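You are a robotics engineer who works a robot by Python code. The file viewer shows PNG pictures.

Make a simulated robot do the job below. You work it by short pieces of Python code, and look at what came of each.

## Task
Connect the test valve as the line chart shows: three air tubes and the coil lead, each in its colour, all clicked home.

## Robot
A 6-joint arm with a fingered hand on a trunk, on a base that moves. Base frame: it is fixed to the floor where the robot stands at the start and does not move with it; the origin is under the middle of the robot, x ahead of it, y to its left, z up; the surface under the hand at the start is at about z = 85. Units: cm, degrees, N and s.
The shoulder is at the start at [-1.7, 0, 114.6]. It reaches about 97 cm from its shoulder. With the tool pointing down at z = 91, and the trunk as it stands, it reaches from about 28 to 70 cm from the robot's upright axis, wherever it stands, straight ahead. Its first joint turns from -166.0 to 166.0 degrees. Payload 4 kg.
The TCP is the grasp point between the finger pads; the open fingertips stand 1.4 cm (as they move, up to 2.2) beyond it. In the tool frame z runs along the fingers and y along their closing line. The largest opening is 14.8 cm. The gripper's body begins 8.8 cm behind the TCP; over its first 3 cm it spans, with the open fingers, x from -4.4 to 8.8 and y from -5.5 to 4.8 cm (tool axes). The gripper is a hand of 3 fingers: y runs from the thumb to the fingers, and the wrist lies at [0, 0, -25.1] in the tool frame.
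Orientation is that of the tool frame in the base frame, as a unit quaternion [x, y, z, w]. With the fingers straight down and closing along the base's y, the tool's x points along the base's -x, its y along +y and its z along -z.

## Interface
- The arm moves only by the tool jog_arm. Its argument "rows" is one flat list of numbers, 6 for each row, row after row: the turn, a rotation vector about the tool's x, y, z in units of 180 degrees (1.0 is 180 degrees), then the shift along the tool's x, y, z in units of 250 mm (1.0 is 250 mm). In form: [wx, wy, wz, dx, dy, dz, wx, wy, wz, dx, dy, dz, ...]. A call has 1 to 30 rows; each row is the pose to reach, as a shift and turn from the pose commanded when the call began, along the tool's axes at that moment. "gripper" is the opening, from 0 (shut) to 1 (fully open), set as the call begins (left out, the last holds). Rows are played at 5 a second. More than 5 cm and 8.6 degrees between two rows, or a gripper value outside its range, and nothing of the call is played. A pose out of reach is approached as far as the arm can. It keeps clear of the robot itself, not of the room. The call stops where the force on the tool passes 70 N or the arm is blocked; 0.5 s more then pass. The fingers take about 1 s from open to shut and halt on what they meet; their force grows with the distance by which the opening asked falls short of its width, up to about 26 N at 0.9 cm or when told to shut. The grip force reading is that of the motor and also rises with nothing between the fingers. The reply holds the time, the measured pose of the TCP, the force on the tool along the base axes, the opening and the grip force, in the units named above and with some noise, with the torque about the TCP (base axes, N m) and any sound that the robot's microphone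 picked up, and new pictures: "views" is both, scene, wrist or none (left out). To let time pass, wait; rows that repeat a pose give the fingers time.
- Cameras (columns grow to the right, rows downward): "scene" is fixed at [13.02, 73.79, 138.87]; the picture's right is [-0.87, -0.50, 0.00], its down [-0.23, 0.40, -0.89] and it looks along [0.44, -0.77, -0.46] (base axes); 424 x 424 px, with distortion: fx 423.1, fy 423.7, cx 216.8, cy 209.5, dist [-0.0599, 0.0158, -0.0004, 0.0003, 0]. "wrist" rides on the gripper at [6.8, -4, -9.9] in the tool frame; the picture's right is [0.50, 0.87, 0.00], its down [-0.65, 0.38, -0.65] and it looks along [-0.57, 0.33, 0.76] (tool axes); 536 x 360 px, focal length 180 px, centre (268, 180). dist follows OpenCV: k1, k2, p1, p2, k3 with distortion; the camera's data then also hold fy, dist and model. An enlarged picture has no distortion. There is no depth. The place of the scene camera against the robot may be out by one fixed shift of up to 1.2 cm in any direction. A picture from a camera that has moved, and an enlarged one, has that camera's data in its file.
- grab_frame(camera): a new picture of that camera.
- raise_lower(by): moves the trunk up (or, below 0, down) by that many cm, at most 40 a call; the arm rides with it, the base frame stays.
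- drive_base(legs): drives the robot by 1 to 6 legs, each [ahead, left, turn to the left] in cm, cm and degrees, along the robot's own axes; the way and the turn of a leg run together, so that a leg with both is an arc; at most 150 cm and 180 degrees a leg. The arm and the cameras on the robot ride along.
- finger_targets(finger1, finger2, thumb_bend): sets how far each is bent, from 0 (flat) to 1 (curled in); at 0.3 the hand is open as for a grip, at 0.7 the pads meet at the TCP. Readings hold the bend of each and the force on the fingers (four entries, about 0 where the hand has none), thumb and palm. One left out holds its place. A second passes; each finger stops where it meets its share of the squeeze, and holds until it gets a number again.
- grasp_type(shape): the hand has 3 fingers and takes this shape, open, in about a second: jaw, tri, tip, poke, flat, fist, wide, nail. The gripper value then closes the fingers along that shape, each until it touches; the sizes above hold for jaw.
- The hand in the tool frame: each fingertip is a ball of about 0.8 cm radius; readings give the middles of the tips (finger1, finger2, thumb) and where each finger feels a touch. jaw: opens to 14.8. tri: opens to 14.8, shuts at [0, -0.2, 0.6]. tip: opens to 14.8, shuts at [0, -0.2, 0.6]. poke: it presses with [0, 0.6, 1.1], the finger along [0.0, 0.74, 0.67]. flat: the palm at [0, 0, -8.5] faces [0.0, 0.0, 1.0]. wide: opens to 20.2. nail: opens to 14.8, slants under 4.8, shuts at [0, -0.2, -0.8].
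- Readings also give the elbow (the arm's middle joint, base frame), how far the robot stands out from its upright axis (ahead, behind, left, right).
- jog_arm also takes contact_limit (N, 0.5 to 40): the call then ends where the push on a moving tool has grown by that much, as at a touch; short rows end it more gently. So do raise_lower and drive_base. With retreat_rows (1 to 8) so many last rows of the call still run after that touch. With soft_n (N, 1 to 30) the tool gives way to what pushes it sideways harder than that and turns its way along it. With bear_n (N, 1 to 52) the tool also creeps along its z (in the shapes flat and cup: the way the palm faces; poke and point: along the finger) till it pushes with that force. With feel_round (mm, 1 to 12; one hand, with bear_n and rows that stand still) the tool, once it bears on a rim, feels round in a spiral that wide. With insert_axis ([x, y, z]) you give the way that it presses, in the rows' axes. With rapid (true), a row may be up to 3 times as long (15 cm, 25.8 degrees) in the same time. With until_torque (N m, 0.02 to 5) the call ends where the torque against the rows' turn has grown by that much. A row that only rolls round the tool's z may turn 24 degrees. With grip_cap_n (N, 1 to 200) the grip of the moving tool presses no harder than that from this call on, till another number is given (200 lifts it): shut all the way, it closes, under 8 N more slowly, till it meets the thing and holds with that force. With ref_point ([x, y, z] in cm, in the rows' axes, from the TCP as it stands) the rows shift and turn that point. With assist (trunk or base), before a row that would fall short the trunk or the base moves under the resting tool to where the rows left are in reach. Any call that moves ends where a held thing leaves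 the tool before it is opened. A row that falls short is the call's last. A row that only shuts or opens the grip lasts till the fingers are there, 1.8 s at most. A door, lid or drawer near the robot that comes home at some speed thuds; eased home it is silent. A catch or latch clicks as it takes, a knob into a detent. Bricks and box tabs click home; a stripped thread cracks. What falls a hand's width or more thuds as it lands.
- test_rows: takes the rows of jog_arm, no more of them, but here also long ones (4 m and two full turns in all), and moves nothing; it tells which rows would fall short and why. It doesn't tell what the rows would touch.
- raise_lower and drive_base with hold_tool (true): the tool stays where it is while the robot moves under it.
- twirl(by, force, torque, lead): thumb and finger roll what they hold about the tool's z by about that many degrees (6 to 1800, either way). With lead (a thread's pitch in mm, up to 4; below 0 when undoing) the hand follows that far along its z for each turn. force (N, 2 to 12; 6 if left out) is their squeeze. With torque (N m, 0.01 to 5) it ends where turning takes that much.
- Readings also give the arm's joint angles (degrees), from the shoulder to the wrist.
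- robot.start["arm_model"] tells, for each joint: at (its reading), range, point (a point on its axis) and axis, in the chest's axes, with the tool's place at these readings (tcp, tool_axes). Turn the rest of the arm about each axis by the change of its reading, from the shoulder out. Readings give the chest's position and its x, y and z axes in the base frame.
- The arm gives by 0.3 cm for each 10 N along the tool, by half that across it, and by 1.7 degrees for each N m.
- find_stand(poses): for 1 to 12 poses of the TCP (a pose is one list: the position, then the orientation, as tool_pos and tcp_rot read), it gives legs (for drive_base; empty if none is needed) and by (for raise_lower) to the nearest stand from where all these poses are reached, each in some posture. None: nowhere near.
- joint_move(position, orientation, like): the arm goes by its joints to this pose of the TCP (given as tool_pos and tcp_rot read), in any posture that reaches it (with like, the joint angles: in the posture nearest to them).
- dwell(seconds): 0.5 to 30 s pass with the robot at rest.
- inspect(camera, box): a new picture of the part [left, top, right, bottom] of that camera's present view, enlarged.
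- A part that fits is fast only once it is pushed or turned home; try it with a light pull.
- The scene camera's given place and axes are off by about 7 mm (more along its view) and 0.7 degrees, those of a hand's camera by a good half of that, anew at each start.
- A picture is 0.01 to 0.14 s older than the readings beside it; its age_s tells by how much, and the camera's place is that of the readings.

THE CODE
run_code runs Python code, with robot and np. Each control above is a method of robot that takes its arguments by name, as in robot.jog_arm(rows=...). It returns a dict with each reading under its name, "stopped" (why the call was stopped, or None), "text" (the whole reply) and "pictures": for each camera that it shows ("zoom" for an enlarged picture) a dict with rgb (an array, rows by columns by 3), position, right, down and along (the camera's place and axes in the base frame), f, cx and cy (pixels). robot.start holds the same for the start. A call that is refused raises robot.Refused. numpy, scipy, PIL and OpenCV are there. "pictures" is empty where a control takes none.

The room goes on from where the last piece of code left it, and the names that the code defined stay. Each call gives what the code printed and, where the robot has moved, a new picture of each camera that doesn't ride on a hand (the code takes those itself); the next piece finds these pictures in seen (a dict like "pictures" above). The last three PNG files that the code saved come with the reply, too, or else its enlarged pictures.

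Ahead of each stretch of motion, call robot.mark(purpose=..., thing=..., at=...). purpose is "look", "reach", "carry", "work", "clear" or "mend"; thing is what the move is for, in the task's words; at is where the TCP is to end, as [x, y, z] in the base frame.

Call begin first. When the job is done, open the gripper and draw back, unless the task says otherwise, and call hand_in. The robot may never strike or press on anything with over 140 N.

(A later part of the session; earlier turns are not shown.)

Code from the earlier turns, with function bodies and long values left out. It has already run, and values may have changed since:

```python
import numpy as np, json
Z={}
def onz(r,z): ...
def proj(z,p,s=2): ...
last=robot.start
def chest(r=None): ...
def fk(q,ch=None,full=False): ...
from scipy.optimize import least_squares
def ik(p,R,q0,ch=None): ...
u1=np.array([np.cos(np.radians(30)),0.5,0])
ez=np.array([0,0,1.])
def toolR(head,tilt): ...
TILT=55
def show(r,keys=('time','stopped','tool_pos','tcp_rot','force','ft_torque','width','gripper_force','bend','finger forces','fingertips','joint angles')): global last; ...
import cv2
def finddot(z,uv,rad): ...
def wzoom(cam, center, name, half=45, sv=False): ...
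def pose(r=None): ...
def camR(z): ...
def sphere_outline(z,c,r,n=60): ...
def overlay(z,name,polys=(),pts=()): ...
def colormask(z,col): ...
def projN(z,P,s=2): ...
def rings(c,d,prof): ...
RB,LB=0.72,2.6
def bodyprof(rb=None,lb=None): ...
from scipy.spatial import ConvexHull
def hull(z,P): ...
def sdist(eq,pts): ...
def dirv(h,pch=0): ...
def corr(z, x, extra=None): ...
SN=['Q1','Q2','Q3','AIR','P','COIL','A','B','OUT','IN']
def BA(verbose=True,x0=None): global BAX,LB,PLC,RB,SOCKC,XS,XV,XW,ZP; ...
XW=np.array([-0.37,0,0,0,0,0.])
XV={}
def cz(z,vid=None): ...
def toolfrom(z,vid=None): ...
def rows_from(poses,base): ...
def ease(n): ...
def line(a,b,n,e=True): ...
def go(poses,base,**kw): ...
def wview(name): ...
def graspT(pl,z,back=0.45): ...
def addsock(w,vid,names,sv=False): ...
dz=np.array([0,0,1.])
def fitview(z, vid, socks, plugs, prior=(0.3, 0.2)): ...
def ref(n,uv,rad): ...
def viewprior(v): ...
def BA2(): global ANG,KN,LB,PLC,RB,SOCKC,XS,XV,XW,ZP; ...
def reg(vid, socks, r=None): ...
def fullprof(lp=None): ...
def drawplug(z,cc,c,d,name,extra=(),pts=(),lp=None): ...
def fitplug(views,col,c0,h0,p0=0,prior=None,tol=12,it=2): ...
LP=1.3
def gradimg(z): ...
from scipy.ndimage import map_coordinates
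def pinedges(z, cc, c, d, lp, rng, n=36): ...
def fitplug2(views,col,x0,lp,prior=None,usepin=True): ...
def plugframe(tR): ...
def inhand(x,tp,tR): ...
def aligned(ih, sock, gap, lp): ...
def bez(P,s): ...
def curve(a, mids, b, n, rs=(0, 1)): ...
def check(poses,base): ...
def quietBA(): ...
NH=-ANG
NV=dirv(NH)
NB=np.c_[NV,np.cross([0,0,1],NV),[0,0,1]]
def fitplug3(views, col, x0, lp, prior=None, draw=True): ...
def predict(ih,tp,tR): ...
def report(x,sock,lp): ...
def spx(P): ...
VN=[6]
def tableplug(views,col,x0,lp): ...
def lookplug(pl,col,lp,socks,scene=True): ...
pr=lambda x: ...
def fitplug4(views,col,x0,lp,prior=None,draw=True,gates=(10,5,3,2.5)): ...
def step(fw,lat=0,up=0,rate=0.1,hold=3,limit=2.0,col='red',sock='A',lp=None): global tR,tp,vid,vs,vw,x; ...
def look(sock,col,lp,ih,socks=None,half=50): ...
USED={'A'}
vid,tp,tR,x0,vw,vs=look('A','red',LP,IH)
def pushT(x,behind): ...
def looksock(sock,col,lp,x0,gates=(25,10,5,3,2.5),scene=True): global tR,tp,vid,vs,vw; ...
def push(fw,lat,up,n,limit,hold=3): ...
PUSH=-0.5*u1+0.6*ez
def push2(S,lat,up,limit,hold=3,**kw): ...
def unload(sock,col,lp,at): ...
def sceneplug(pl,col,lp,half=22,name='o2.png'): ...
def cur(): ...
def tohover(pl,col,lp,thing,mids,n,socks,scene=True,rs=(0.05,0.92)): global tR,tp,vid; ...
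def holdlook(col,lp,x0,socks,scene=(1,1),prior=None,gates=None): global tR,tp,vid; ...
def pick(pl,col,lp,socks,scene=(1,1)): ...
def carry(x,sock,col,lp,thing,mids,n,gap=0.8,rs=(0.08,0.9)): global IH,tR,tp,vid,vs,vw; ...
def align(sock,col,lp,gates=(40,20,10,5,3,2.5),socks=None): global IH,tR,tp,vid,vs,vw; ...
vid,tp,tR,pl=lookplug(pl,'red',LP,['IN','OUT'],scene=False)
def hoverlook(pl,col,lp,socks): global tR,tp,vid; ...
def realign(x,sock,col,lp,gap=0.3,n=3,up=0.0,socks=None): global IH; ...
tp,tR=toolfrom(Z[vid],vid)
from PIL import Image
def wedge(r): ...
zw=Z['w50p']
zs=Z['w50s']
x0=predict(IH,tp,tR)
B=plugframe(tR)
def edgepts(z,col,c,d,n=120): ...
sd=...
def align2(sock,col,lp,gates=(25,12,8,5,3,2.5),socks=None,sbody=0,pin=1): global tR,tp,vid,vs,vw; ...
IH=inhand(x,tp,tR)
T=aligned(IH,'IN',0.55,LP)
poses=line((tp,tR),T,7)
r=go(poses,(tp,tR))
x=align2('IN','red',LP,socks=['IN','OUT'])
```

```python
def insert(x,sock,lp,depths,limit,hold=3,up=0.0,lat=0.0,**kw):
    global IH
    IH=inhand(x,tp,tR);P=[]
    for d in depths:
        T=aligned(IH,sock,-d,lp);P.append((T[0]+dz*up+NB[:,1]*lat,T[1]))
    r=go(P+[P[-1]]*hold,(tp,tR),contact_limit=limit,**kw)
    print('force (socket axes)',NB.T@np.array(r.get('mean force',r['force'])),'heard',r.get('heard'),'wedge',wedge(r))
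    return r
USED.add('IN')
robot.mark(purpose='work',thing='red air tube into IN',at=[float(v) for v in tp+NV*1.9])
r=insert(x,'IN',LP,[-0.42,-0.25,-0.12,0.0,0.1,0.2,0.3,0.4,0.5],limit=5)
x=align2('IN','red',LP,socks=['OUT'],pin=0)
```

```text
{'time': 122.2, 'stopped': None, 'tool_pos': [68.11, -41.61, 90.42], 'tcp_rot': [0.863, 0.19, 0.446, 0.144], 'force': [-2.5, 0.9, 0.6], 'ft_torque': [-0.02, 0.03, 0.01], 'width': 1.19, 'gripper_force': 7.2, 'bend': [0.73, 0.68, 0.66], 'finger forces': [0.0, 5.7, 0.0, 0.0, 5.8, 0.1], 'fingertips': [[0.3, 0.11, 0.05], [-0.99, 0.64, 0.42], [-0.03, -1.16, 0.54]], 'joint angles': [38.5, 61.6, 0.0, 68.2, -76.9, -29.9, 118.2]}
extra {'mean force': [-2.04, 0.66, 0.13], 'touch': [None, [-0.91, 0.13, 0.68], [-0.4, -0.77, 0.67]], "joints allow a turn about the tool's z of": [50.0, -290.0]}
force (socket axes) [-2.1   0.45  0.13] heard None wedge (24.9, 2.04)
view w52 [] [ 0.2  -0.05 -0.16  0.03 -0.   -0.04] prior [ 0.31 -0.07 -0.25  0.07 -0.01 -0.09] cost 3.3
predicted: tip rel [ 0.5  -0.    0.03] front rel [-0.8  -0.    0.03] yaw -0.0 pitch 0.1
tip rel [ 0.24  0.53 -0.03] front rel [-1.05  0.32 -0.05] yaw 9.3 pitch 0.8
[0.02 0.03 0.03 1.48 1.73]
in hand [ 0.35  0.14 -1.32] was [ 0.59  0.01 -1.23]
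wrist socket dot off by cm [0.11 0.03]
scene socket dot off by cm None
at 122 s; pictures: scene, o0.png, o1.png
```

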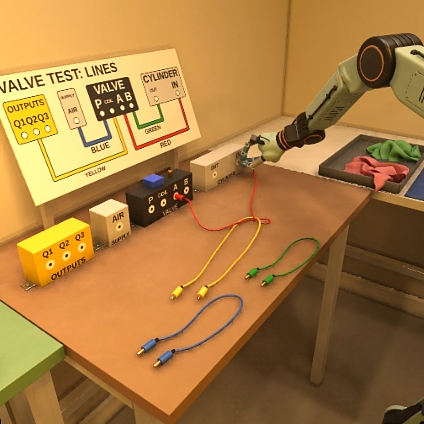

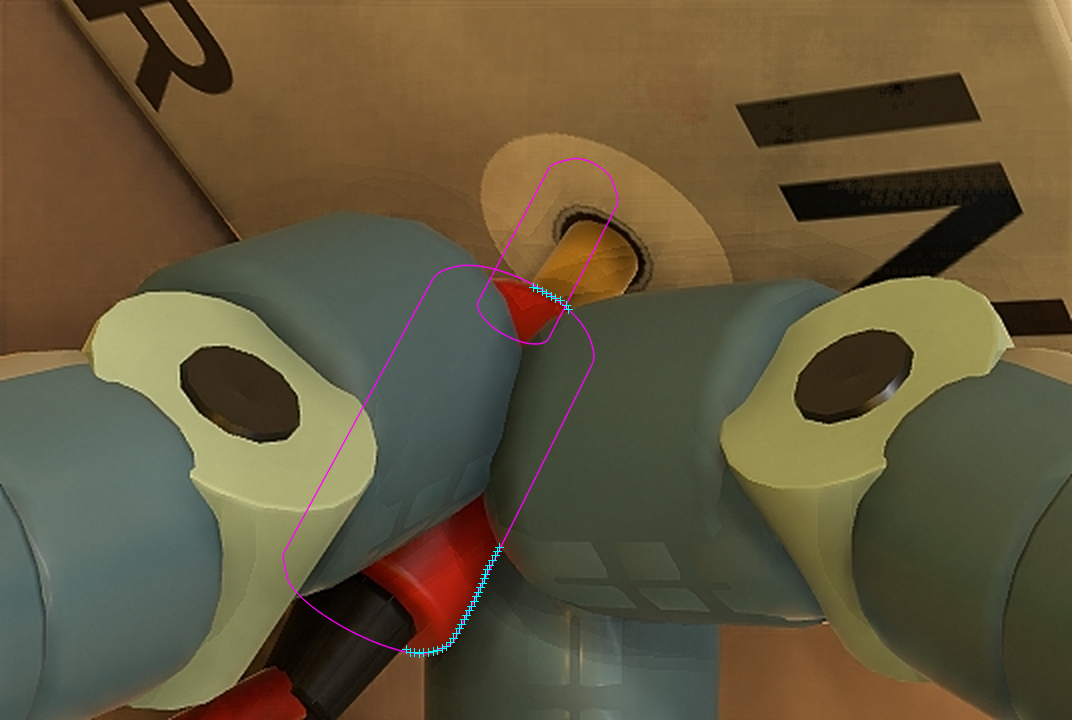

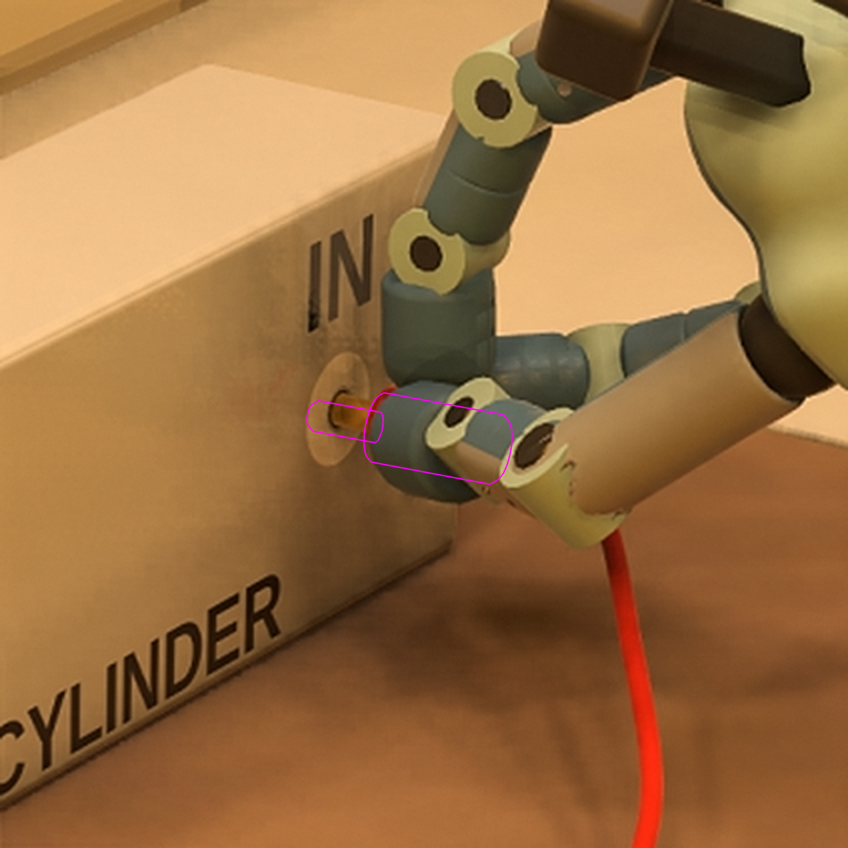

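```python
def sockprior(sock,sy=6):
    def pr(x):
        d=dirv(x[3],x[4]);m=x[:3]+d*((SOCKC[sock]-x[:3])@NV)/(d@NV)
        return np.r_[(NB.T@(m-SOCKC[sock]))[1:]/0.04,(x[3]-NH)/sy,x[4]/sy]
    return pr
x0=np.r_[SOCKC['IN']-NV*(LB/2+1.05)-dz*0.1,NH-2,3]
x,sd=fitplug4([vw[:3]+(1,),vs[:2]+(0,1)],'red',x0,LP,prior=sockprior('IN'),gates=(20,12,8,5,3,2.5));report(x,'IN',LP);print(sd)
B=plugframe(tR);print('in hand',B.T@(x[:3]-tp),[NB.T@(tp+tR@np.array(t)-x[:3]) for t in last['fingertips']])
```

```text
tip rel [ 0.1   0.02 -0.05] front rel [-1.19  0.15  0.1 ] yaw -5.5 pitch -6.3
[0.01 0.02 0.02 0.32 0.39]
in hand [ 0.21  0.27 -1.02] [array([-0.01, -0.21,  1.25]), array([-0.17, -1.32,  0.35]), array([-0.13,  0.71,  0.21])]
at 122 s; pictures: o0.png, o1.png
```

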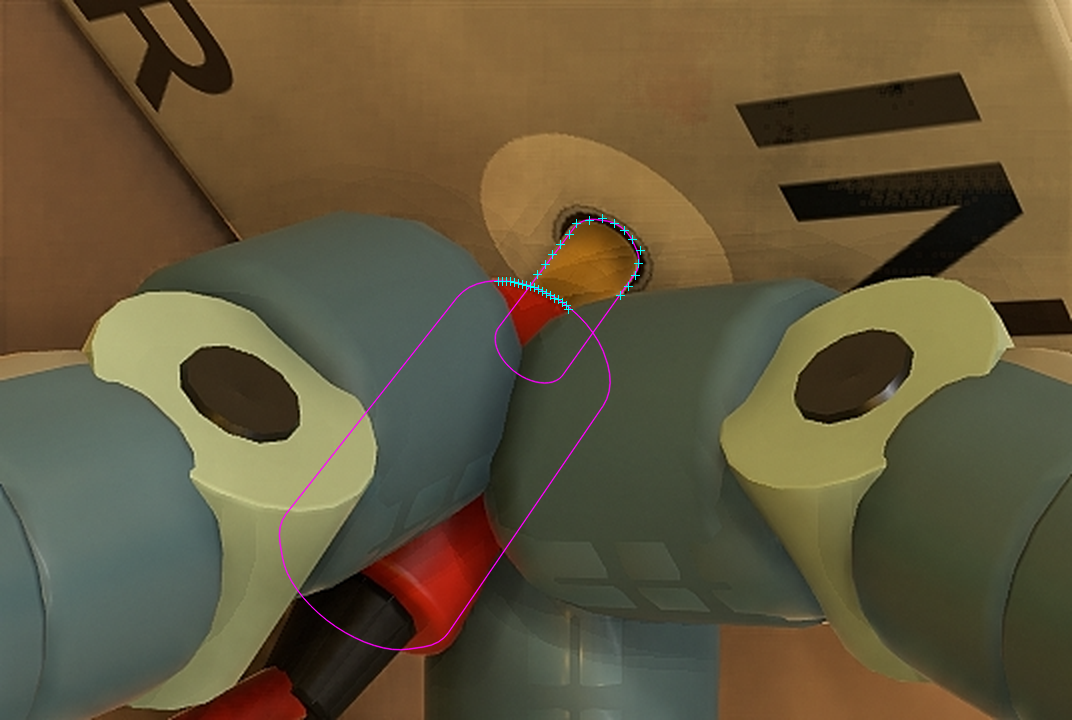

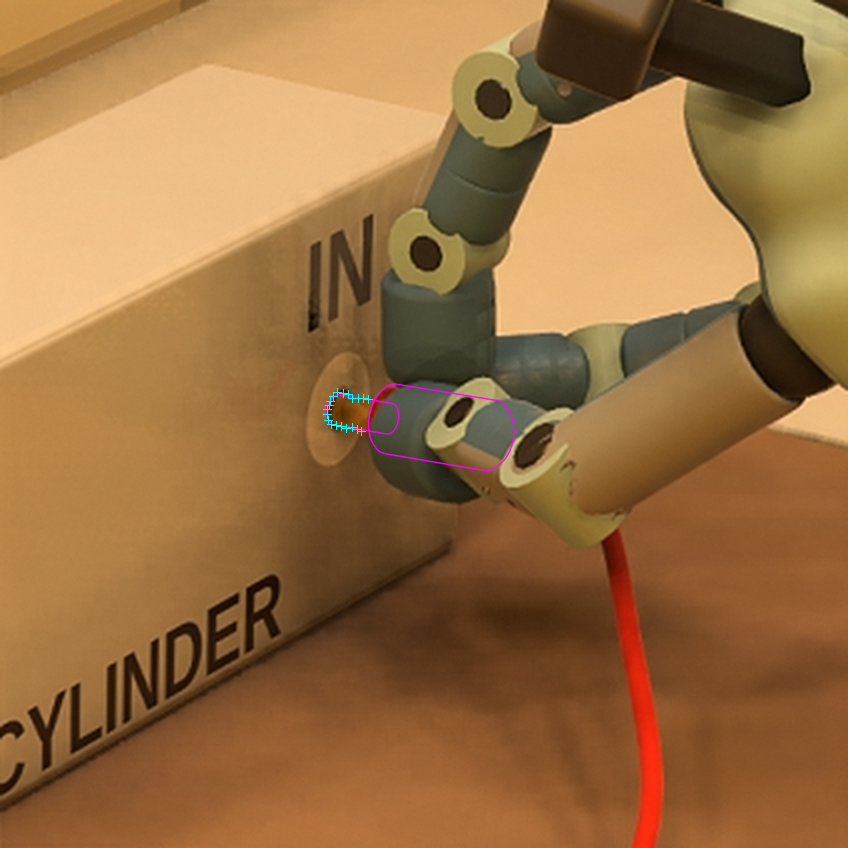

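```python
def circ(sock,R,n=72,off=0.0):
    a=np.linspace(0,2*np.pi,n,endpoint=False);return SOCKC[sock]-NV*off+R*(np.outer(np.cos(a),NB[:,1])+np.outer(np.sin(a),NB[:,2]))
def ringedges(z,cc,sock,R,rng):
    P=projN(cc,circ(sock,R),1);c=projN(cc,[SOCKC[sock]],1)[0];G=gradimg(z);T=np.roll(P,-1,0)-np.roll(P,1,0);N=np.c_[T[:,1],-T[:,0]];N/=np.linalg.norm(N,axis=1)[:,None];N*=np.sign(((P-c)*N).sum(1))[:,None]
    ts=np.arange(-rng,rng+.1,0.5);out=[]
    for i,(q,nn) in enumerate(zip(P,N)):
        pts=q+np.outer(ts,nn);v=np.stack([map_coordinates(G[...,k],[pts[:,1],pts[:,0]],order=1,mode='nearest') for k in range(3)],1)
        g=-np.gradient(v[:,0]);j=np.argmax(g)
        if 0<j<len(ts)-1 and g[j]>0.8: out.append((i,pts[j],nn,ts[j],g[j]))
    return out
z=Z['w51p'];cc=cz(z,'w51')
for R in (0.75,0.8,0.85,0.9):
    e=ringedges(z,cc,'IN',R,8);print(R,len(e),np.median([q[3] for q in e]),np.round([q[3] for q in e][::4],1))
```

```text
numpy/_core/fromnumeric.py:3860: RuntimeWarning: Mean of empty slice.
  return _methods._mean(a, axis=axis, dtype=dtype,
numpy/_core/_methods.py:144: RuntimeWarning: invalid value encountered in scalar divide
  ret = ret.dtype.type(ret / rcount)
0.75 0 nan []
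0.8 0 nan []
0.85 0 nan []
0.9 0 nan []
at 122 s; pictures: none, as the robot has not moved
```

```python
def ringedges(z,cc,sock,R,rng):
    P=projN(cc,circ(sock,R),2);c=projN(cc,[SOCKC[sock]],2)[0];G=gradimg(z);T=np.roll(P,-1,0)-np.roll(P,1,0);N=np.c_[T[:,1],-T[:,0]];N/=np.linalg.norm(N,axis=1)[:,None];N*=np.sign(((P-c)*N).sum(1))[:,None]
    ts=np.arange(-rng,rng+.1,0.5);out=[]
    for i,(q,nn) in enumerate(zip(P,N)):
        pts=q+np.outer(ts,nn);v=np.stack([map_coordinates(G[...,k],[pts[:,1],pts[:,0]],order=1,mode='nearest') for k in range(3)],1)
        g=np.linalg.norm(np.gradient(v,axis=0),axis=1);j=np.argmax(g)
        ins=v[max(0,j-8)];ok=ins[0]>ins[1]>ins[2] and ins[0]>90 and ins[2]>0.25*ins[0]
        if 0<j<len(ts)-1 and g[j]>0.8 and ok: out.append((i,pts[j],nn,ts[j],g[j]))
    return out
for R in (0.8,0.9,1.0):
    e=ringedges(z,cc,'IN',R,14);print(R,len(e),np.median([q[3] for q in e]),np.round([q[3] for q in e][::3],1))
```

```text
0.8 27 0.0 [ -3.    2.5   6.5  13.   -6.   -7.  -11.5  -5.   -5.5]
0.9 27 10.5 [ -5.5  12.5  12.   10.5   9.5 -13.    9.5  11.   13. ]
1.0 67 7.5 [  7.5   8.5   8.    7.5   8.    8.5   9.    9.    8.5   8.    6.5   4.5   3.    2.    2.  -13.5   2.    2.    3.5   4.5   6.    7.5   8. ]
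at 122 s; pictures: none, as the robot has not moved
```

```python
e=ringedges(z,cc,'IN',1.055,6)
def f(p):
    P=projN(cc,circ('IN',p[0],off=p[1]),2);return np.array([(q[1]-P[q[0]])@q[2] for q in e])
s=least_squares(f,[1.05,0],loss='cauchy',f_scale=1);print(s.x,np.median(np.abs(s.fun)));RR,ROFF=s.x
def reg2(vid,socks,ringsocks=(),r=None):
    obs=reg(vid,socks,r);w=Z[vid];vp=viewprior(vid);ZZ=[]
    for k in ringsocks:
        u=proj(cz(w,vid),SOCKC[k],1)
        if 20<u[0]<516 and 15<u[1]<345: ZZ.append((k,wzoom('wrist',u,'t',half=45)))
    if not ZZ: return obs
    for rng in (22,10,5):
        E=[(k,z,ringedges(z,cz(z,vid),k,RR,rng)) for k,z in ZZ]
        def f(x):
            res=[x[:3]/0.13,x[3:]/0.1,(x[:3]-vp[:3])/0.1,(x[3:]-vp[3:])/0.12]
            for zz,k,uv in obs: res.append((projN(corr(zz,XW,x),[SOCKC[k]],1)[0]-uv)/0.6)
            for k,z,e in E:
                P=projN(corr(z,XW,x),circ(k,RR,off=ROFF),2);d=np.array([(q[1]-P[q[0]])@q[2] for q in e]);cs=rng/4
                if len(d): res.append(np.sign(d)*np.sqrt(2*np.log1p((d/cs)**2))*0.6)
            return np.concatenate(res)
        s=least_squares(f,XV[vid],x_scale=0.1);XV[vid]=s.x
    print('with rings',[(k,len(e)) for k,z,e in E],s.x,'cost',round(s.cost,1))
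    return obs
reg2('w52',[],['IN']);tp,tR=cur()
zw=Z['w52p'];zs=Z['w52s']
x0=np.r_[SOCKC['IN']-NV*(LB/2+1.05)-dz*0.1,NH-2,3]
x,sd=fitplug4([(zw,cz(zw,'w52'),1,0),(zs,cz(zs),0,0)],'red',x0,LP,prior=sockprior('IN'),gates=(30,20,12,8,5,3,2.5));report(x,'IN',LP);print(sd)
B=plugframe(tR);print('in hand',B.T@(x[:3]-tp),[NB.T@(tp+tR@np.array(t)-x[:3]) for t in last['fingertips']])
```

```text
[ 1.06 -0.03] 0.35960551930425455
view w52 [] [ 0.2  -0.05 -0.16  0.03 -0.   -0.04] prior [ 0.31 -0.07 -0.25  0.07 -0.01 -0.09] cost 3.3
with rings [('IN', 44)] [ 0.19 -0.08 -0.11  0.02 -0.01 -0.03] cost 5.4
tip rel [ 0.29 -0.01 -0.  ] front rel [-1.01  0.01  0.02] yaw -0.6 pitch -1.3
[0.11 0.16 0.16 3.74 3.96]
in hand [ 0.37  0.07 -1.25] [array([-0.17, -0.  ,  1.47]), array([-0.33, -1.12,  0.57]), array([-0.29,  0.92,  0.43])]
at 122 s; pictures: o0.png, o1.png
```

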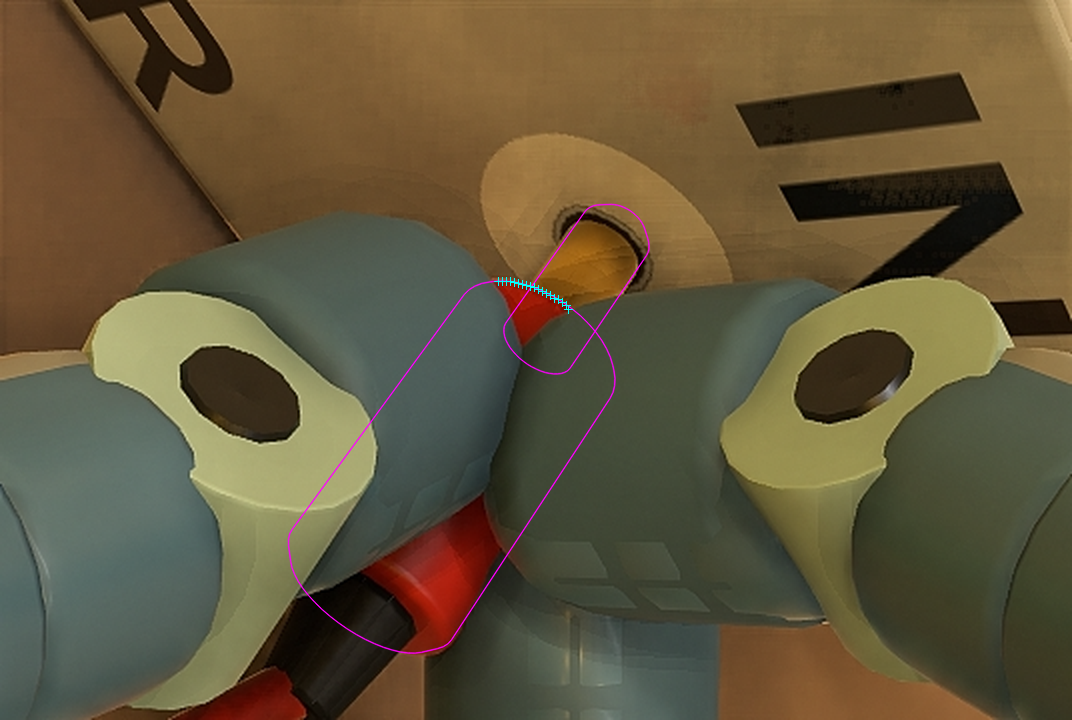

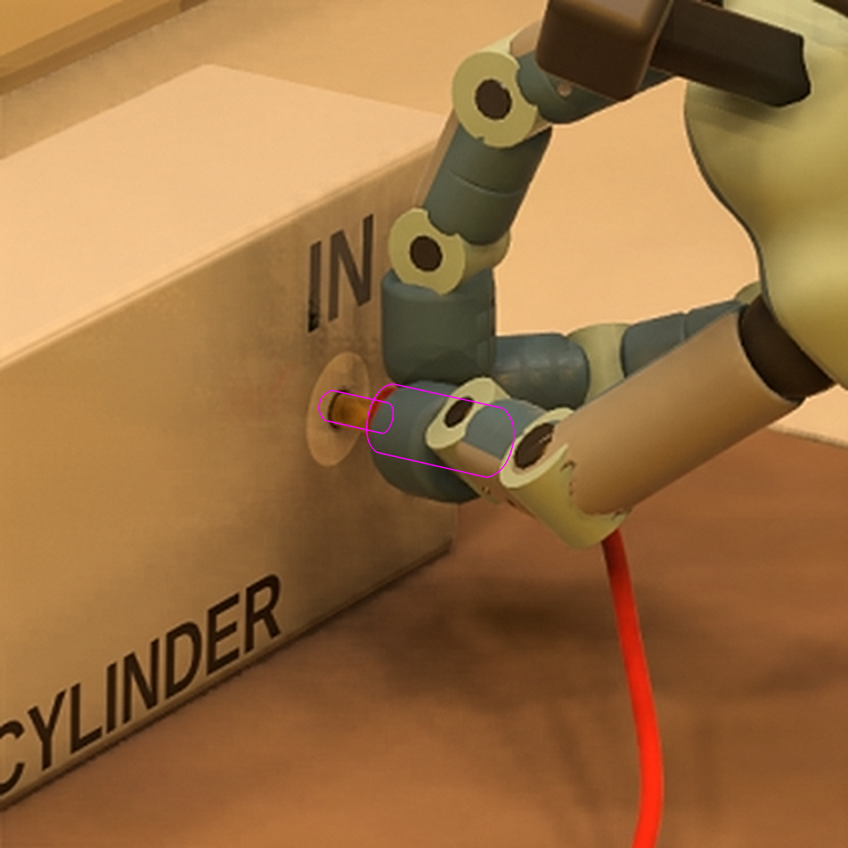

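```python
def edgepts(z,col,c,d,n=120):
    m=colormask(z,col);cc=cz(z,vid)
    scale=2*cc['f']/((c-cc['position'])@cc['along'])
    mo=cv2.morphologyEx(cv2.morphologyEx(m,cv2.MORPH_CLOSE,np.ones((5,5),np.uint8)),cv2.MORPH_OPEN,cv2.getStructuringElement(cv2.MORPH_ELLIPSE,(5,5)))
    cs,_=cv2.findContours(mo,cv2.RETR_EXTERNAL,cv2.CHAIN_APPROX_NONE)
    _,eb=hull(cc,rings(c,d,bodyprof()));u=projN(cc,[c])[0]
    keep=[]
    for q in cs:
        if cv2.contourArea(q)<0.04*scale**2: continue
        p=q[:,0,:].astype(float)
        if np.mean(sdist(eb,p)<0.3*scale)>0.5: keep.append(p)
    if not keep:
        cs=[q for q in cs if cv2.contourArea(q)>0.35*scale**2]
        keep=[max(cs,key=lambda q:cv2.pointPolygonTest(q,(float(u[0]),float(u[1])),True))[:,0,:].astype(float)]
    q=np.vstack(keep)
    q=q[np.linalg.norm(q-u,axis=1)<2.6*scale*1.3]
    eq=ConvexHull(q).equations
    q=q[sdist(eq,q)>-max(1.5,0.02*scale)]
    return q[np.linspace(0,len(q)-1,min(n,len(q))).astype(int)]
x,sd=fitplug4([(zw,cz(zw,'w52'),1,0),(zs,cz(zs),0,0)],'red',x,LP,prior=sockprior('IN'),gates=(12,8,5,3,2.5));report(x,'IN',LP);print(sd)
B=plugframe(tR);print('in hand',B.T@(x[:3]-tp),[NB.T@(tp+tR@np.array(t)-x[:3]) for t in last['fingertips']])
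m=colormask(zw,'red');Image.fromarray(m*255).save('m.png')
```

```text
tip rel [0.3  0.02 0.03] front rel [-1.    0.01  0.03] yaw 0.5 pitch -0.0
[0.07 0.1  0.11 2.17 3.17]
in hand [ 0.39  0.04 -1.27] [array([-0.19,  0.02,  1.5 ]), array([-0.35, -1.09,  0.59]), array([-0.31,  0.95,  0.45])]
at 122 s; pictures: o0.png, o1.png, m.png
```

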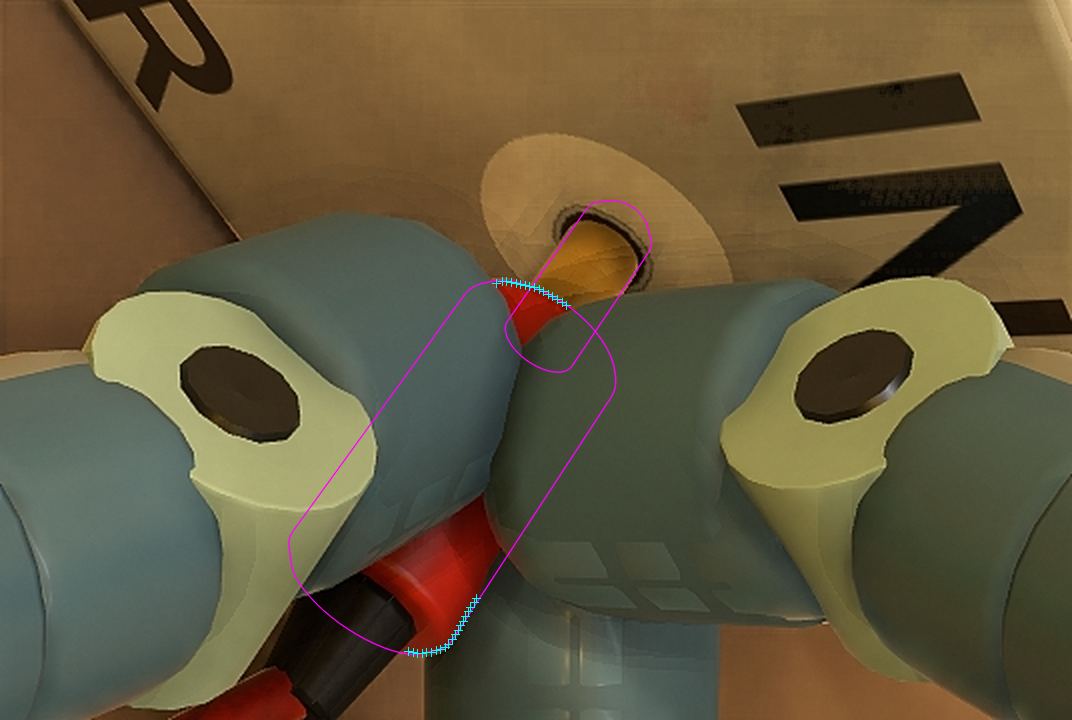

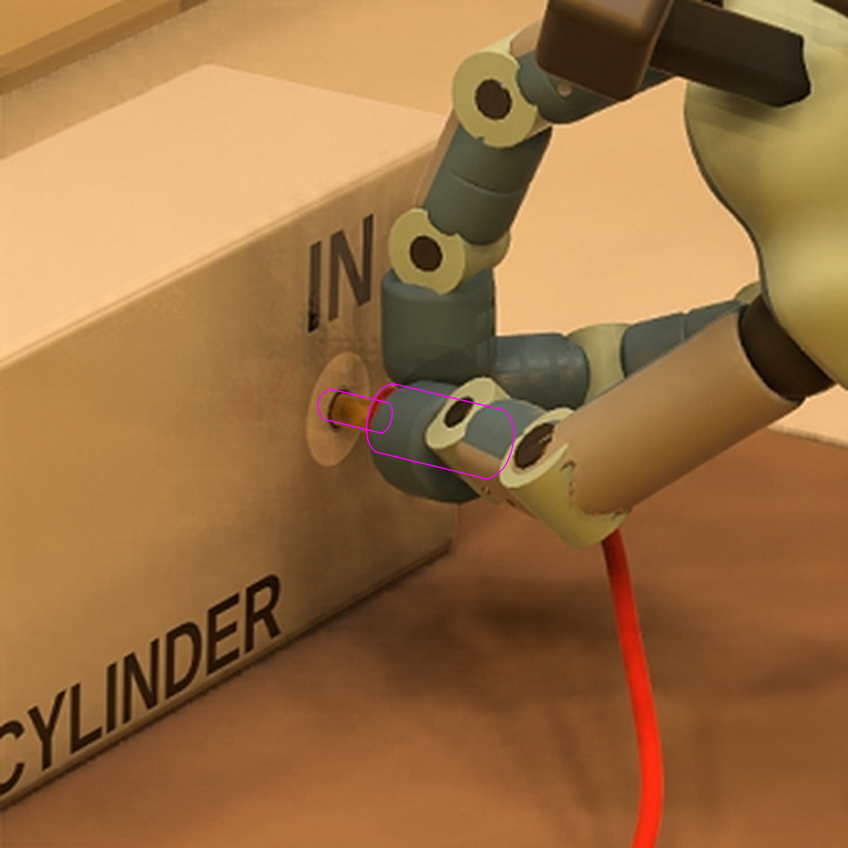

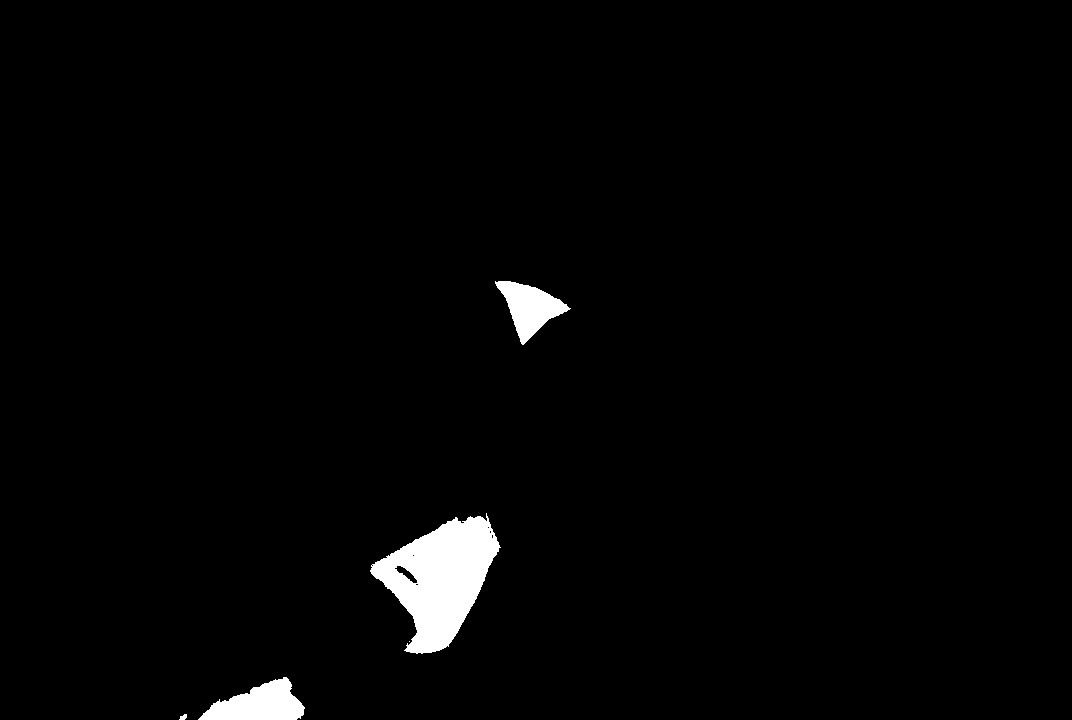

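```python
def look2(sock,col,lp,x0,gates=(30,20,12,8,5,3,2.5),sy=4):
    global tp,tR,vid,vw,vs
    VN[0]+=1;vid='w%d'%VN[0];w=wview(vid);i=SN.index(sock)
    reg2(vid,[s for s in SN[max(0,i-2):i+3] if s not in USED],[sock]);tp,tR=toolfrom(w,vid)
    z=wzoom('wrist',proj(cz(w,vid),x0[:3]+NV*0.5,1),vid+'p',half=50);zs=wzoom('scene',spx(SOCKC[sock]-NV*2),vid+'s',half=24)
    vw=(z,cz(z,vid),1,0);vs=(zs,cz(zs),0,0)
    x,sd=fitplug4([vw,vs],col,x0,lp,prior=sockprior(sock,sy),gates=gates);report(x,sock,lp)
    B=plugframe(tR);print('in hand',B.T@(x[:3]-tp),'tips',[NB.T@(tp+tR@np.array(t)-x[:3]) for t in last['fingertips']])
    return x
r=push2([0.07,0.14,0.21,0.28,0.35],0,-0.02,limit=6,hold=2);print(wedge(r))
x=look2('IN','red',LP,np.r_[x[:3]+NV*0.15,x[3:]])
```

```text
{'time': 124.0, 'stopped': None, 'tool_pos': [68.3, -41.7, 90.49], 'tcp_rot': [0.862, 0.189, 0.447, 0.144], 'force': [-1.5, 0.3, 0.9], 'ft_torque': [0.01, -0.02, -0.02], 'width': 0.97, 'gripper_force': 7.7, 'bend': [0.73, 0.69, 0.67], 'finger forces': [0.1, 6.4, 0.0, 0.0, 6.1, 0.0], 'fingertips': [[0.27, 0.21, 0.19], [-0.84, 0.56, 0.52], [-0.02, -0.97, 0.41]], 'joint angles': [38.3, 62.0, 0.0, 67.4, -77.6, -29.7, 119.1]}
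extra {'mean force': [-2.26, 0.16, 0.9], 'touch': [None, [-0.72, 0.26, 0.96], [-0.29, -0.61, 0.67]], "joints allow a turn about the tool's z of": [50.0, -290.0]}
force (socket axes) [-2.26 -0.07  0.9 ]
[]
(26.8, 1.74)
view w53 [] [-0.   -0.04 -0.13  0.03 -0.02 -0.05] prior [-0.01 -0.06 -0.21  0.07 -0.05 -0.13] cost 1.4
with rings [('IN', 34)] [-0.04 -0.01 -0.13  0.03 -0.   -0.05] cost 3.0
tip rel [ 0.28  0.01 -0.01] front rel [-1.02  0.1  -0.05] yaw -4.2 pitch 1.5
in hand [ 0.09  0.24 -1.38] tips [array([ 0.24, -0.28,  1.56]), array([ 0.08, -1.14,  0.72]), array([-0.06,  0.59,  0.73])]
at 124 s; pictures: scene, o0.png, o1.png
```

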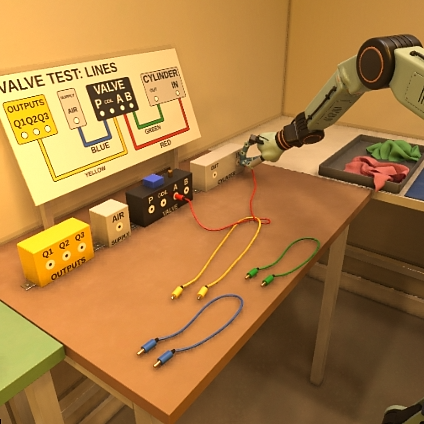

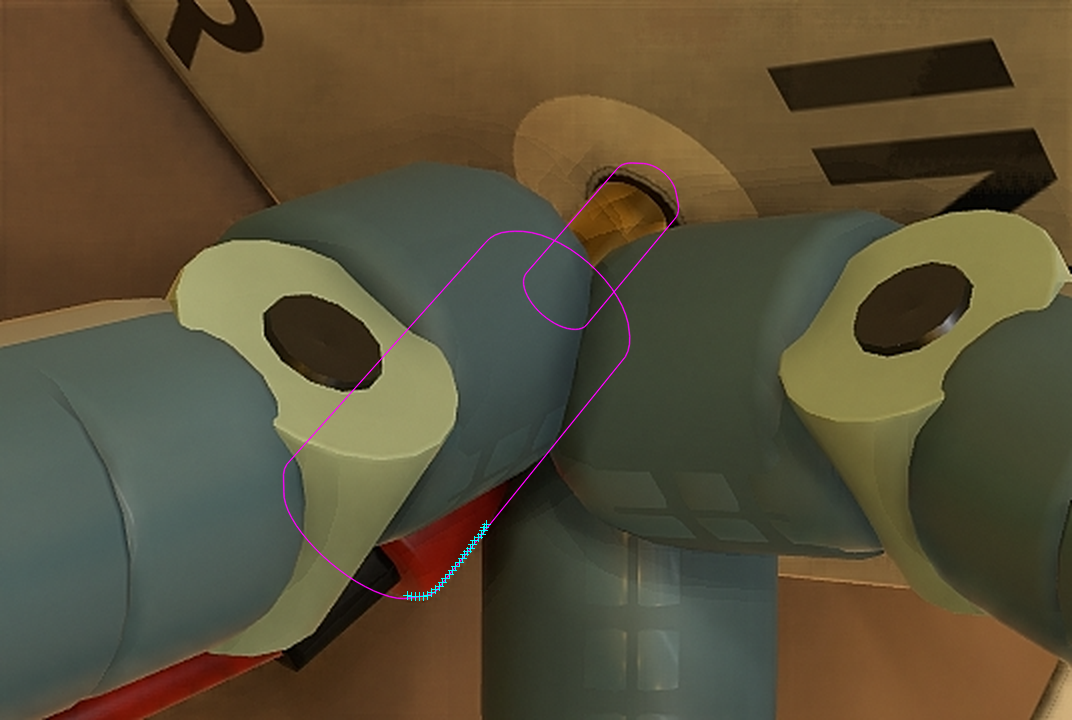

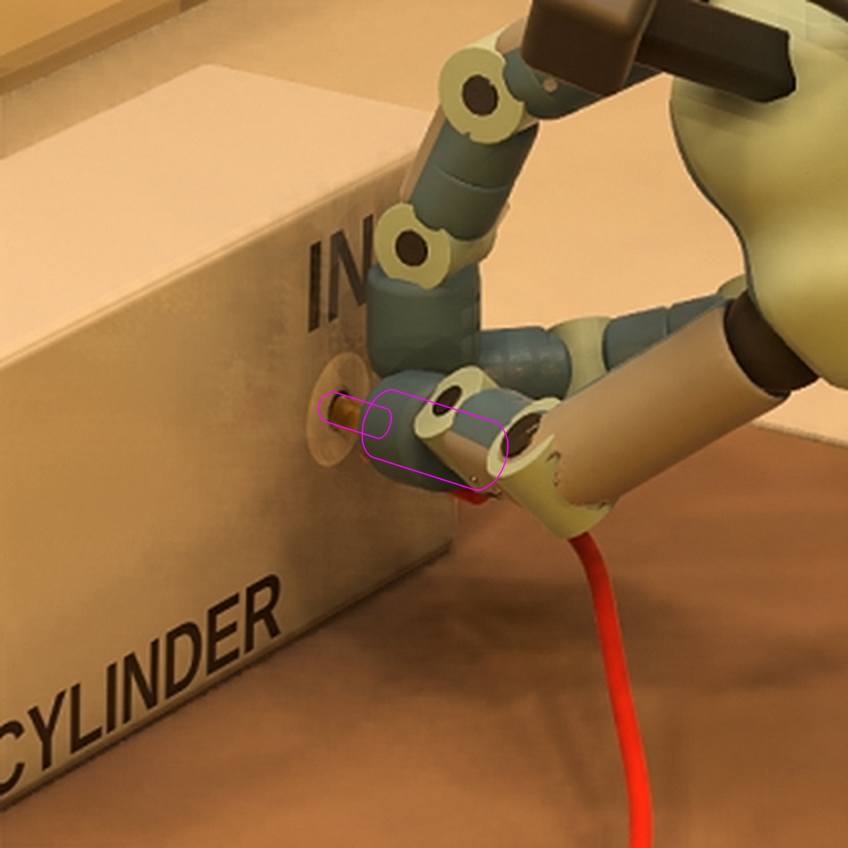

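```python
zs2=wzoom('scene',spx(SOCKC['IN']-NV*1.6),'t2',half=14)
for x0 in (np.r_[SOCKC['IN']-NV*(LB/2+1.0)-dz*0.25,NH-2,7],):
    xx,sd=fitplug4([vw,(zs2,cz(zs2),0,0)],'red',x0,LP,prior=lambda x:np.r_[sockprior('IN',20)(x),(x[4]-8)/1],gates=(12,8,5,3,2.5));report(xx,'IN',LP)
```

```text
tip rel [0.44 0.04 0.04] front rel [-0.85  0.02 -0.15] yaw 1.0 pitch 8.5
at 124 s; pictures: o0.png, o1.png
```

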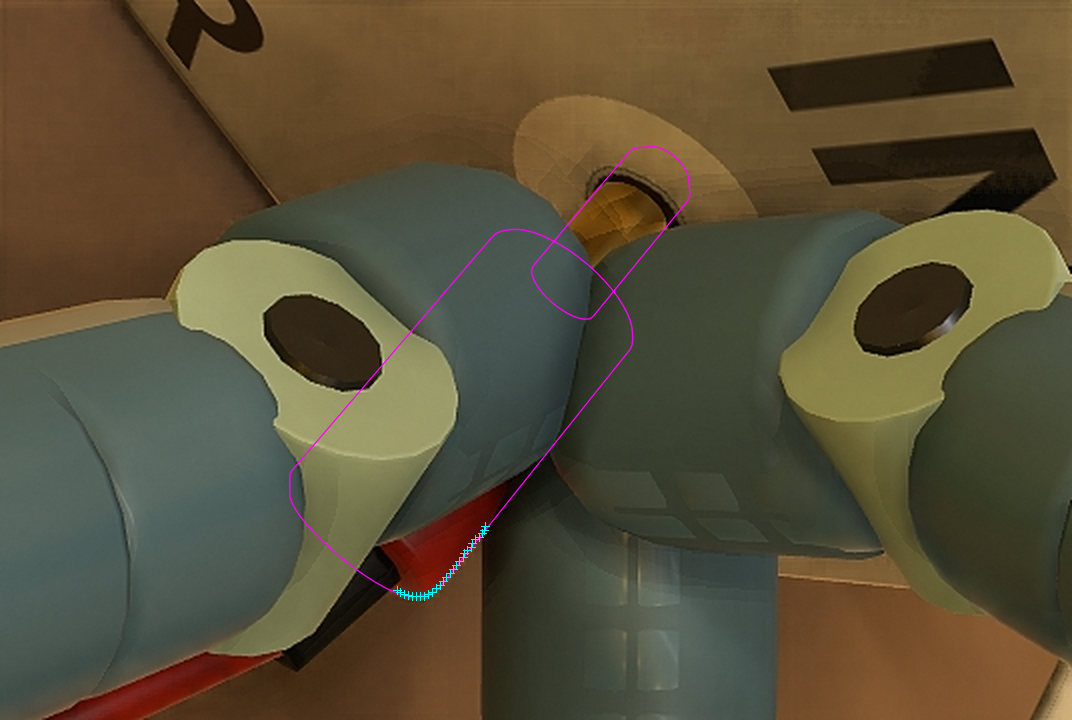

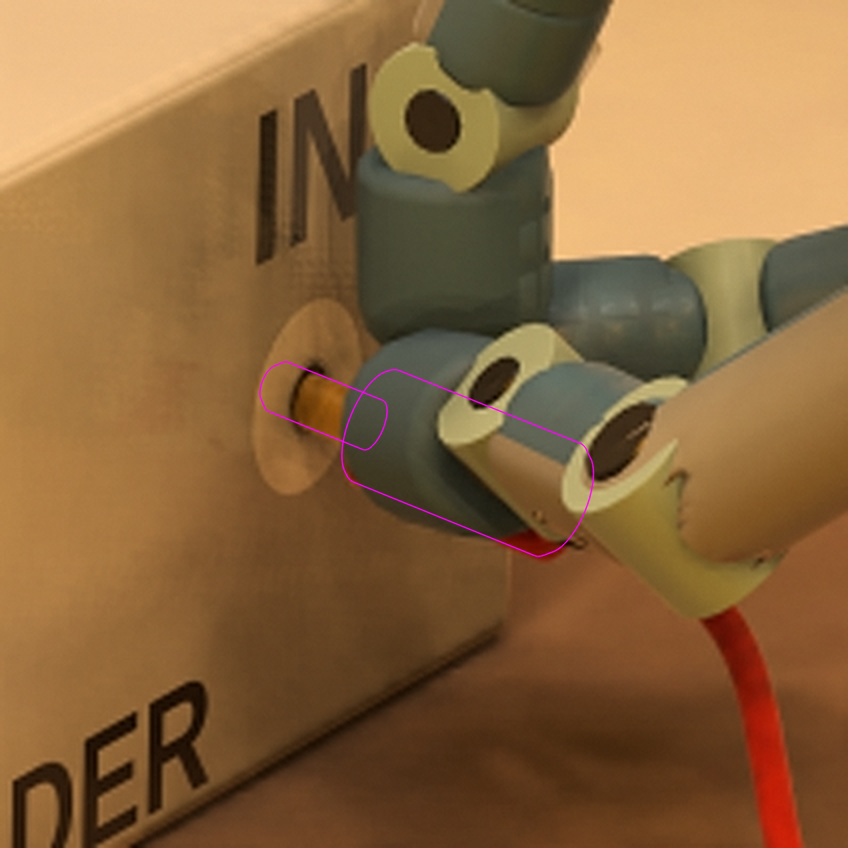

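```python
r=robot.finger_targets(finger1=0.675,finger2=0.645,thumb_bend=0.635);show(r)
x=look2('IN','red',LP,xx,sy=10)
```

```text
{'time': 125.3, 'stopped': None, 'tool_pos': [68.28, -41.63, 90.42], 'tcp_rot': [0.862, 0.19, 0.447, 0.143], 'force': [-0.1, 0.4, 0.2], 'ft_torque': [0.02, 0.01, -0.01], 'width': 1.38, 'gripper_force': 0.1, 'bend': [0.68, 0.64, 0.63], 'finger forces': [0.1, 0.1, 0.1, 0.1, 0.0, 0.0], 'fingertips': [[1.14, 0.63, 0.52], [-1.59, 0.92, 0.47], [-0.02, -2.0, 0.5]], 'joint angles': [38.3, 62.1, 0.0, 67.2, -77.5, -29.7, 119.1]}
extra {'mean force': [-0.41, 0.2, 0.18]}
view w54 [] [ 0.01  0.03 -0.13  0.02 -0.03  0.04] prior [ 0.02  0.04 -0.21  0.04 -0.06  0.09] cost 1.1
with rings [('IN', 36)] [ 0.07  0.04 -0.14  0.02 -0.04  0.05] cost 2.8
tip rel [0.43 0.02 0.  ] front rel [-0.86  0.02 -0.16] yaw -0.1 pitch 7.4
in hand [ 0.17  0.05 -1.55] tips [array([ 0.96, -0.01,  2.33]), array([-0.31, -1.64,  0.53]), array([-0.37,  1.67,  0.42])]
at 125 s; pictures: scene, o0.png, o1.png
```

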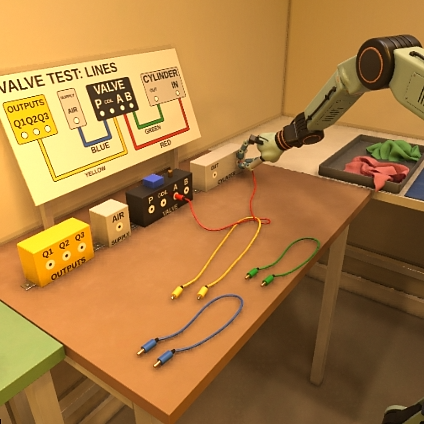

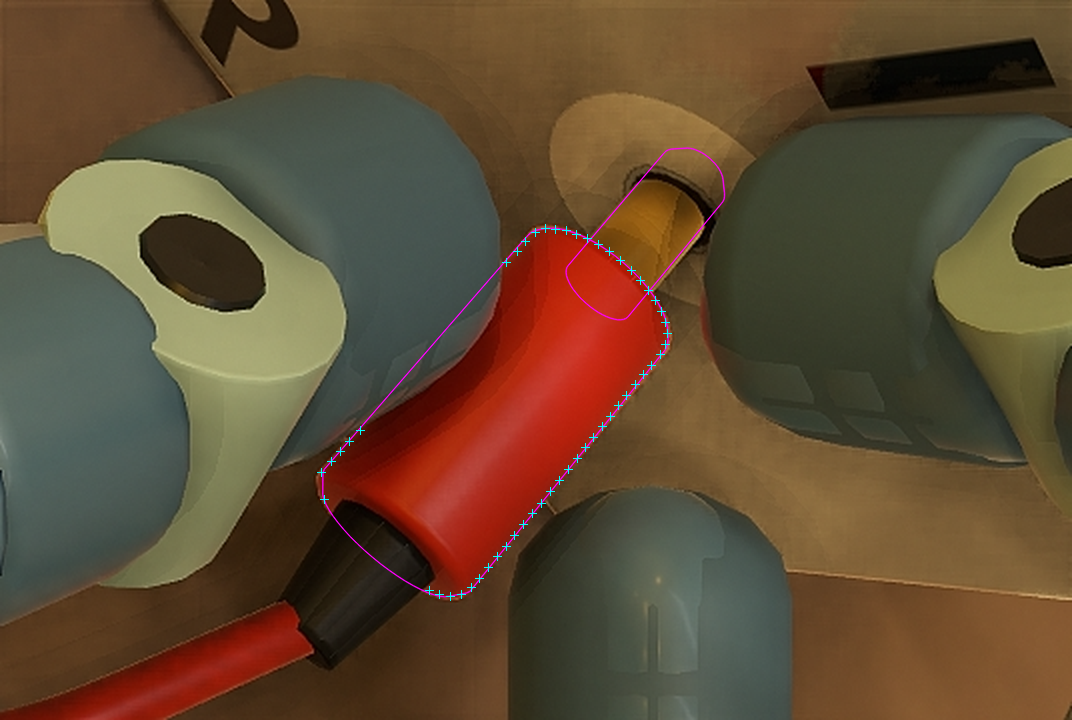

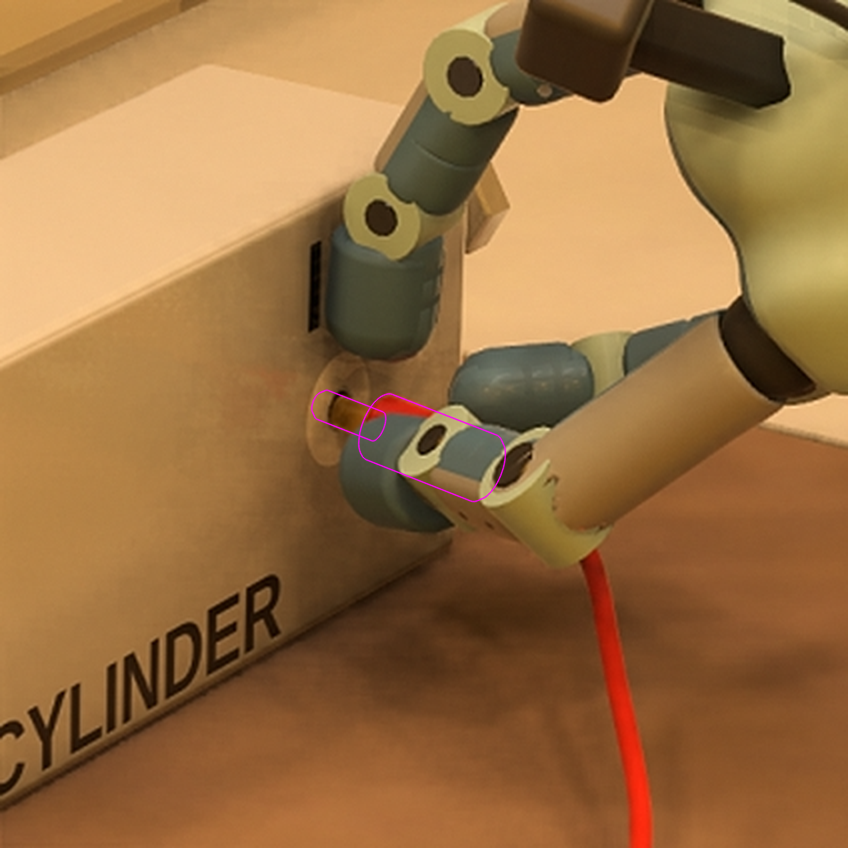

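```python
cc=vw[1]
def onplane(cc,uv,p0,n):
    d=cc['along']+cc['right']*((uv[0]+0.5)/2-0.5-cc['cx'])/cc['f']+cc['down']*((uv[1]+0.5)/2-0.5-cc['cy'])/cc['f'];return cc['position']+d*((p0-cc['position'])@n)/(d@n)
rear=x[:3]-dirv(x[3],x[4])*LB/2
for uv in [(385,540),(305,630),(230,650),(150,682),(60,712)]:
    print(uv,NB.T@(onplane(cc,uv,rear,NB[:,1])-rear))
print('rear rel socket',NB.T@(rear-SOCKC['IN']),'pusher rel rear',NB.T@(tp+tR@PUSH-rear), (NB.T@plugframe(tR)).round(3))
```

```text
(385, 540) [ 0.01  0.   -0.03]
(305, 630) [-0.79  0.   -0.18]
(230, 650) [-1.04  0.   -0.78]
(150, 682) [-1.4  -0.   -1.36]
(60, 712) [-1.78  0.   -2.09]
rear rel socket [-3.26  0.03 -0.47] pusher rel rear [ 1.21 -0.05  0.95] [[ 1.   -0.01 -0.02]
 [ 0.01  1.    0.  ]
 [ 0.02 -0.    1.  ]]
at 125 s; pictures: none, as the robot has not moved
```

```python
RN=toolR(NH,TILT)
def forkT(rear,fw,up,lat=0): return rear+NB@np.array([fw,lat,up])-RN@PUSH,RN
robot.mark(purpose='work',thing='red air tube into IN',at=[float(v) for v in forkT(rear,0.9,0.47)[0]])
r=go([forkT(rear,f_,u_) for f_,u_ in ((0.8,0.88),(0.0,0.6),(-0.9,0.25),(-1.6,0.0),(-1.95,-0.1))],(tp,tR))
r=robot.finger_targets(finger2=0.692,thumb_bend=0.695);show(r)
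x=look2('IN','red',LP,x,sy=10)
rear=x[:3]-dirv(x[3],x[4])*LB/2
print('pusher rel rear',NB.T@(tp+tR@PUSH-rear),[NB.T@(tp+tR@np.array(t)-rear) for t in last['fingertips']])
```

```text
{'time': 126.8, 'stopped': None, 'tool_pos': [65.33, -41.3, 89.33], 'tcp_rot': [0.867, 0.186, 0.44, 0.14], 'force': [0.6, -0.2, 0.4], 'ft_torque': [0.02, 0.01, -0.01], 'width': 1.43, 'gripper_force': 0.2, 'bend': [0.68, 0.64, 0.63], 'finger forces': [0.0, 0.0, 0.1, 0.1, 0.0, 0.1], 'fingertips': [[1.14, 0.63, 0.52], [-1.64, 0.92, 0.51], [0.03, -2.09, 0.56]], 'joint angles': [39.6, 59.6, 0.0, 74.7, -72.0, -31.3, 111.9]}
extra {"joints allow a turn about the tool's z of": [60.0, -280.0]}
{'time': 127.9, 'stopped': None, 'tool_pos': [65.32, -41.29, 89.34], 'tcp_rot': [0.868, 0.185, 0.439, 0.14], 'force': [0.7, 1.3, -0.1], 'ft_torque': [0.01, 0.02, 0.01], 'width': 0.6, 'gripper_force': 0.1, 'bend': [0.68, 0.68, 0.69], 'finger forces': [0.1, 0.1, 0.0, 0.0, 0.1, 0.0], 'fingertips': [[1.14, 0.63, 0.52], [-0.95, 0.58, 0.64], [-0.03, -1.14, 0.6]], 'joint angles': [39.6, 59.6, 0.0, 74.7, -72.1, -31.3, 112.0]}
extra {'mean force': [0.06, 0.54, -0.27]}
view w55 [] [ 0.11  0.05 -0.07 -0.02  0.02 -0.03] prior [ 0.18  0.08 -0.1  -0.05  0.04 -0.08] cost 1.2
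with rings [('IN', 58)] [ 0.09  0.1  -0.   -0.02  0.01 -0.03] cost 3.7
tip rel [0.4  0.02 0.04] front rel [-0.88 -0.12 -0.12] yaw 6.5 pitch 7.1
in hand [ 3.32 -0.28 -0.45] tips [array([-2.14,  0.29,  1.22]), array([-3.1 , -0.7 , -0.35]), array([-3.17,  1.25, -0.37])]
pusher rel rear [-1.92  0.41 -0.15] [array([-0.95,  0.43,  1.37]), array([-1.91, -0.57, -0.2 ]), array([-1.98,  1.38, -0.22])]
at 128 s; pictures: scene, o0.png, o1.png
```

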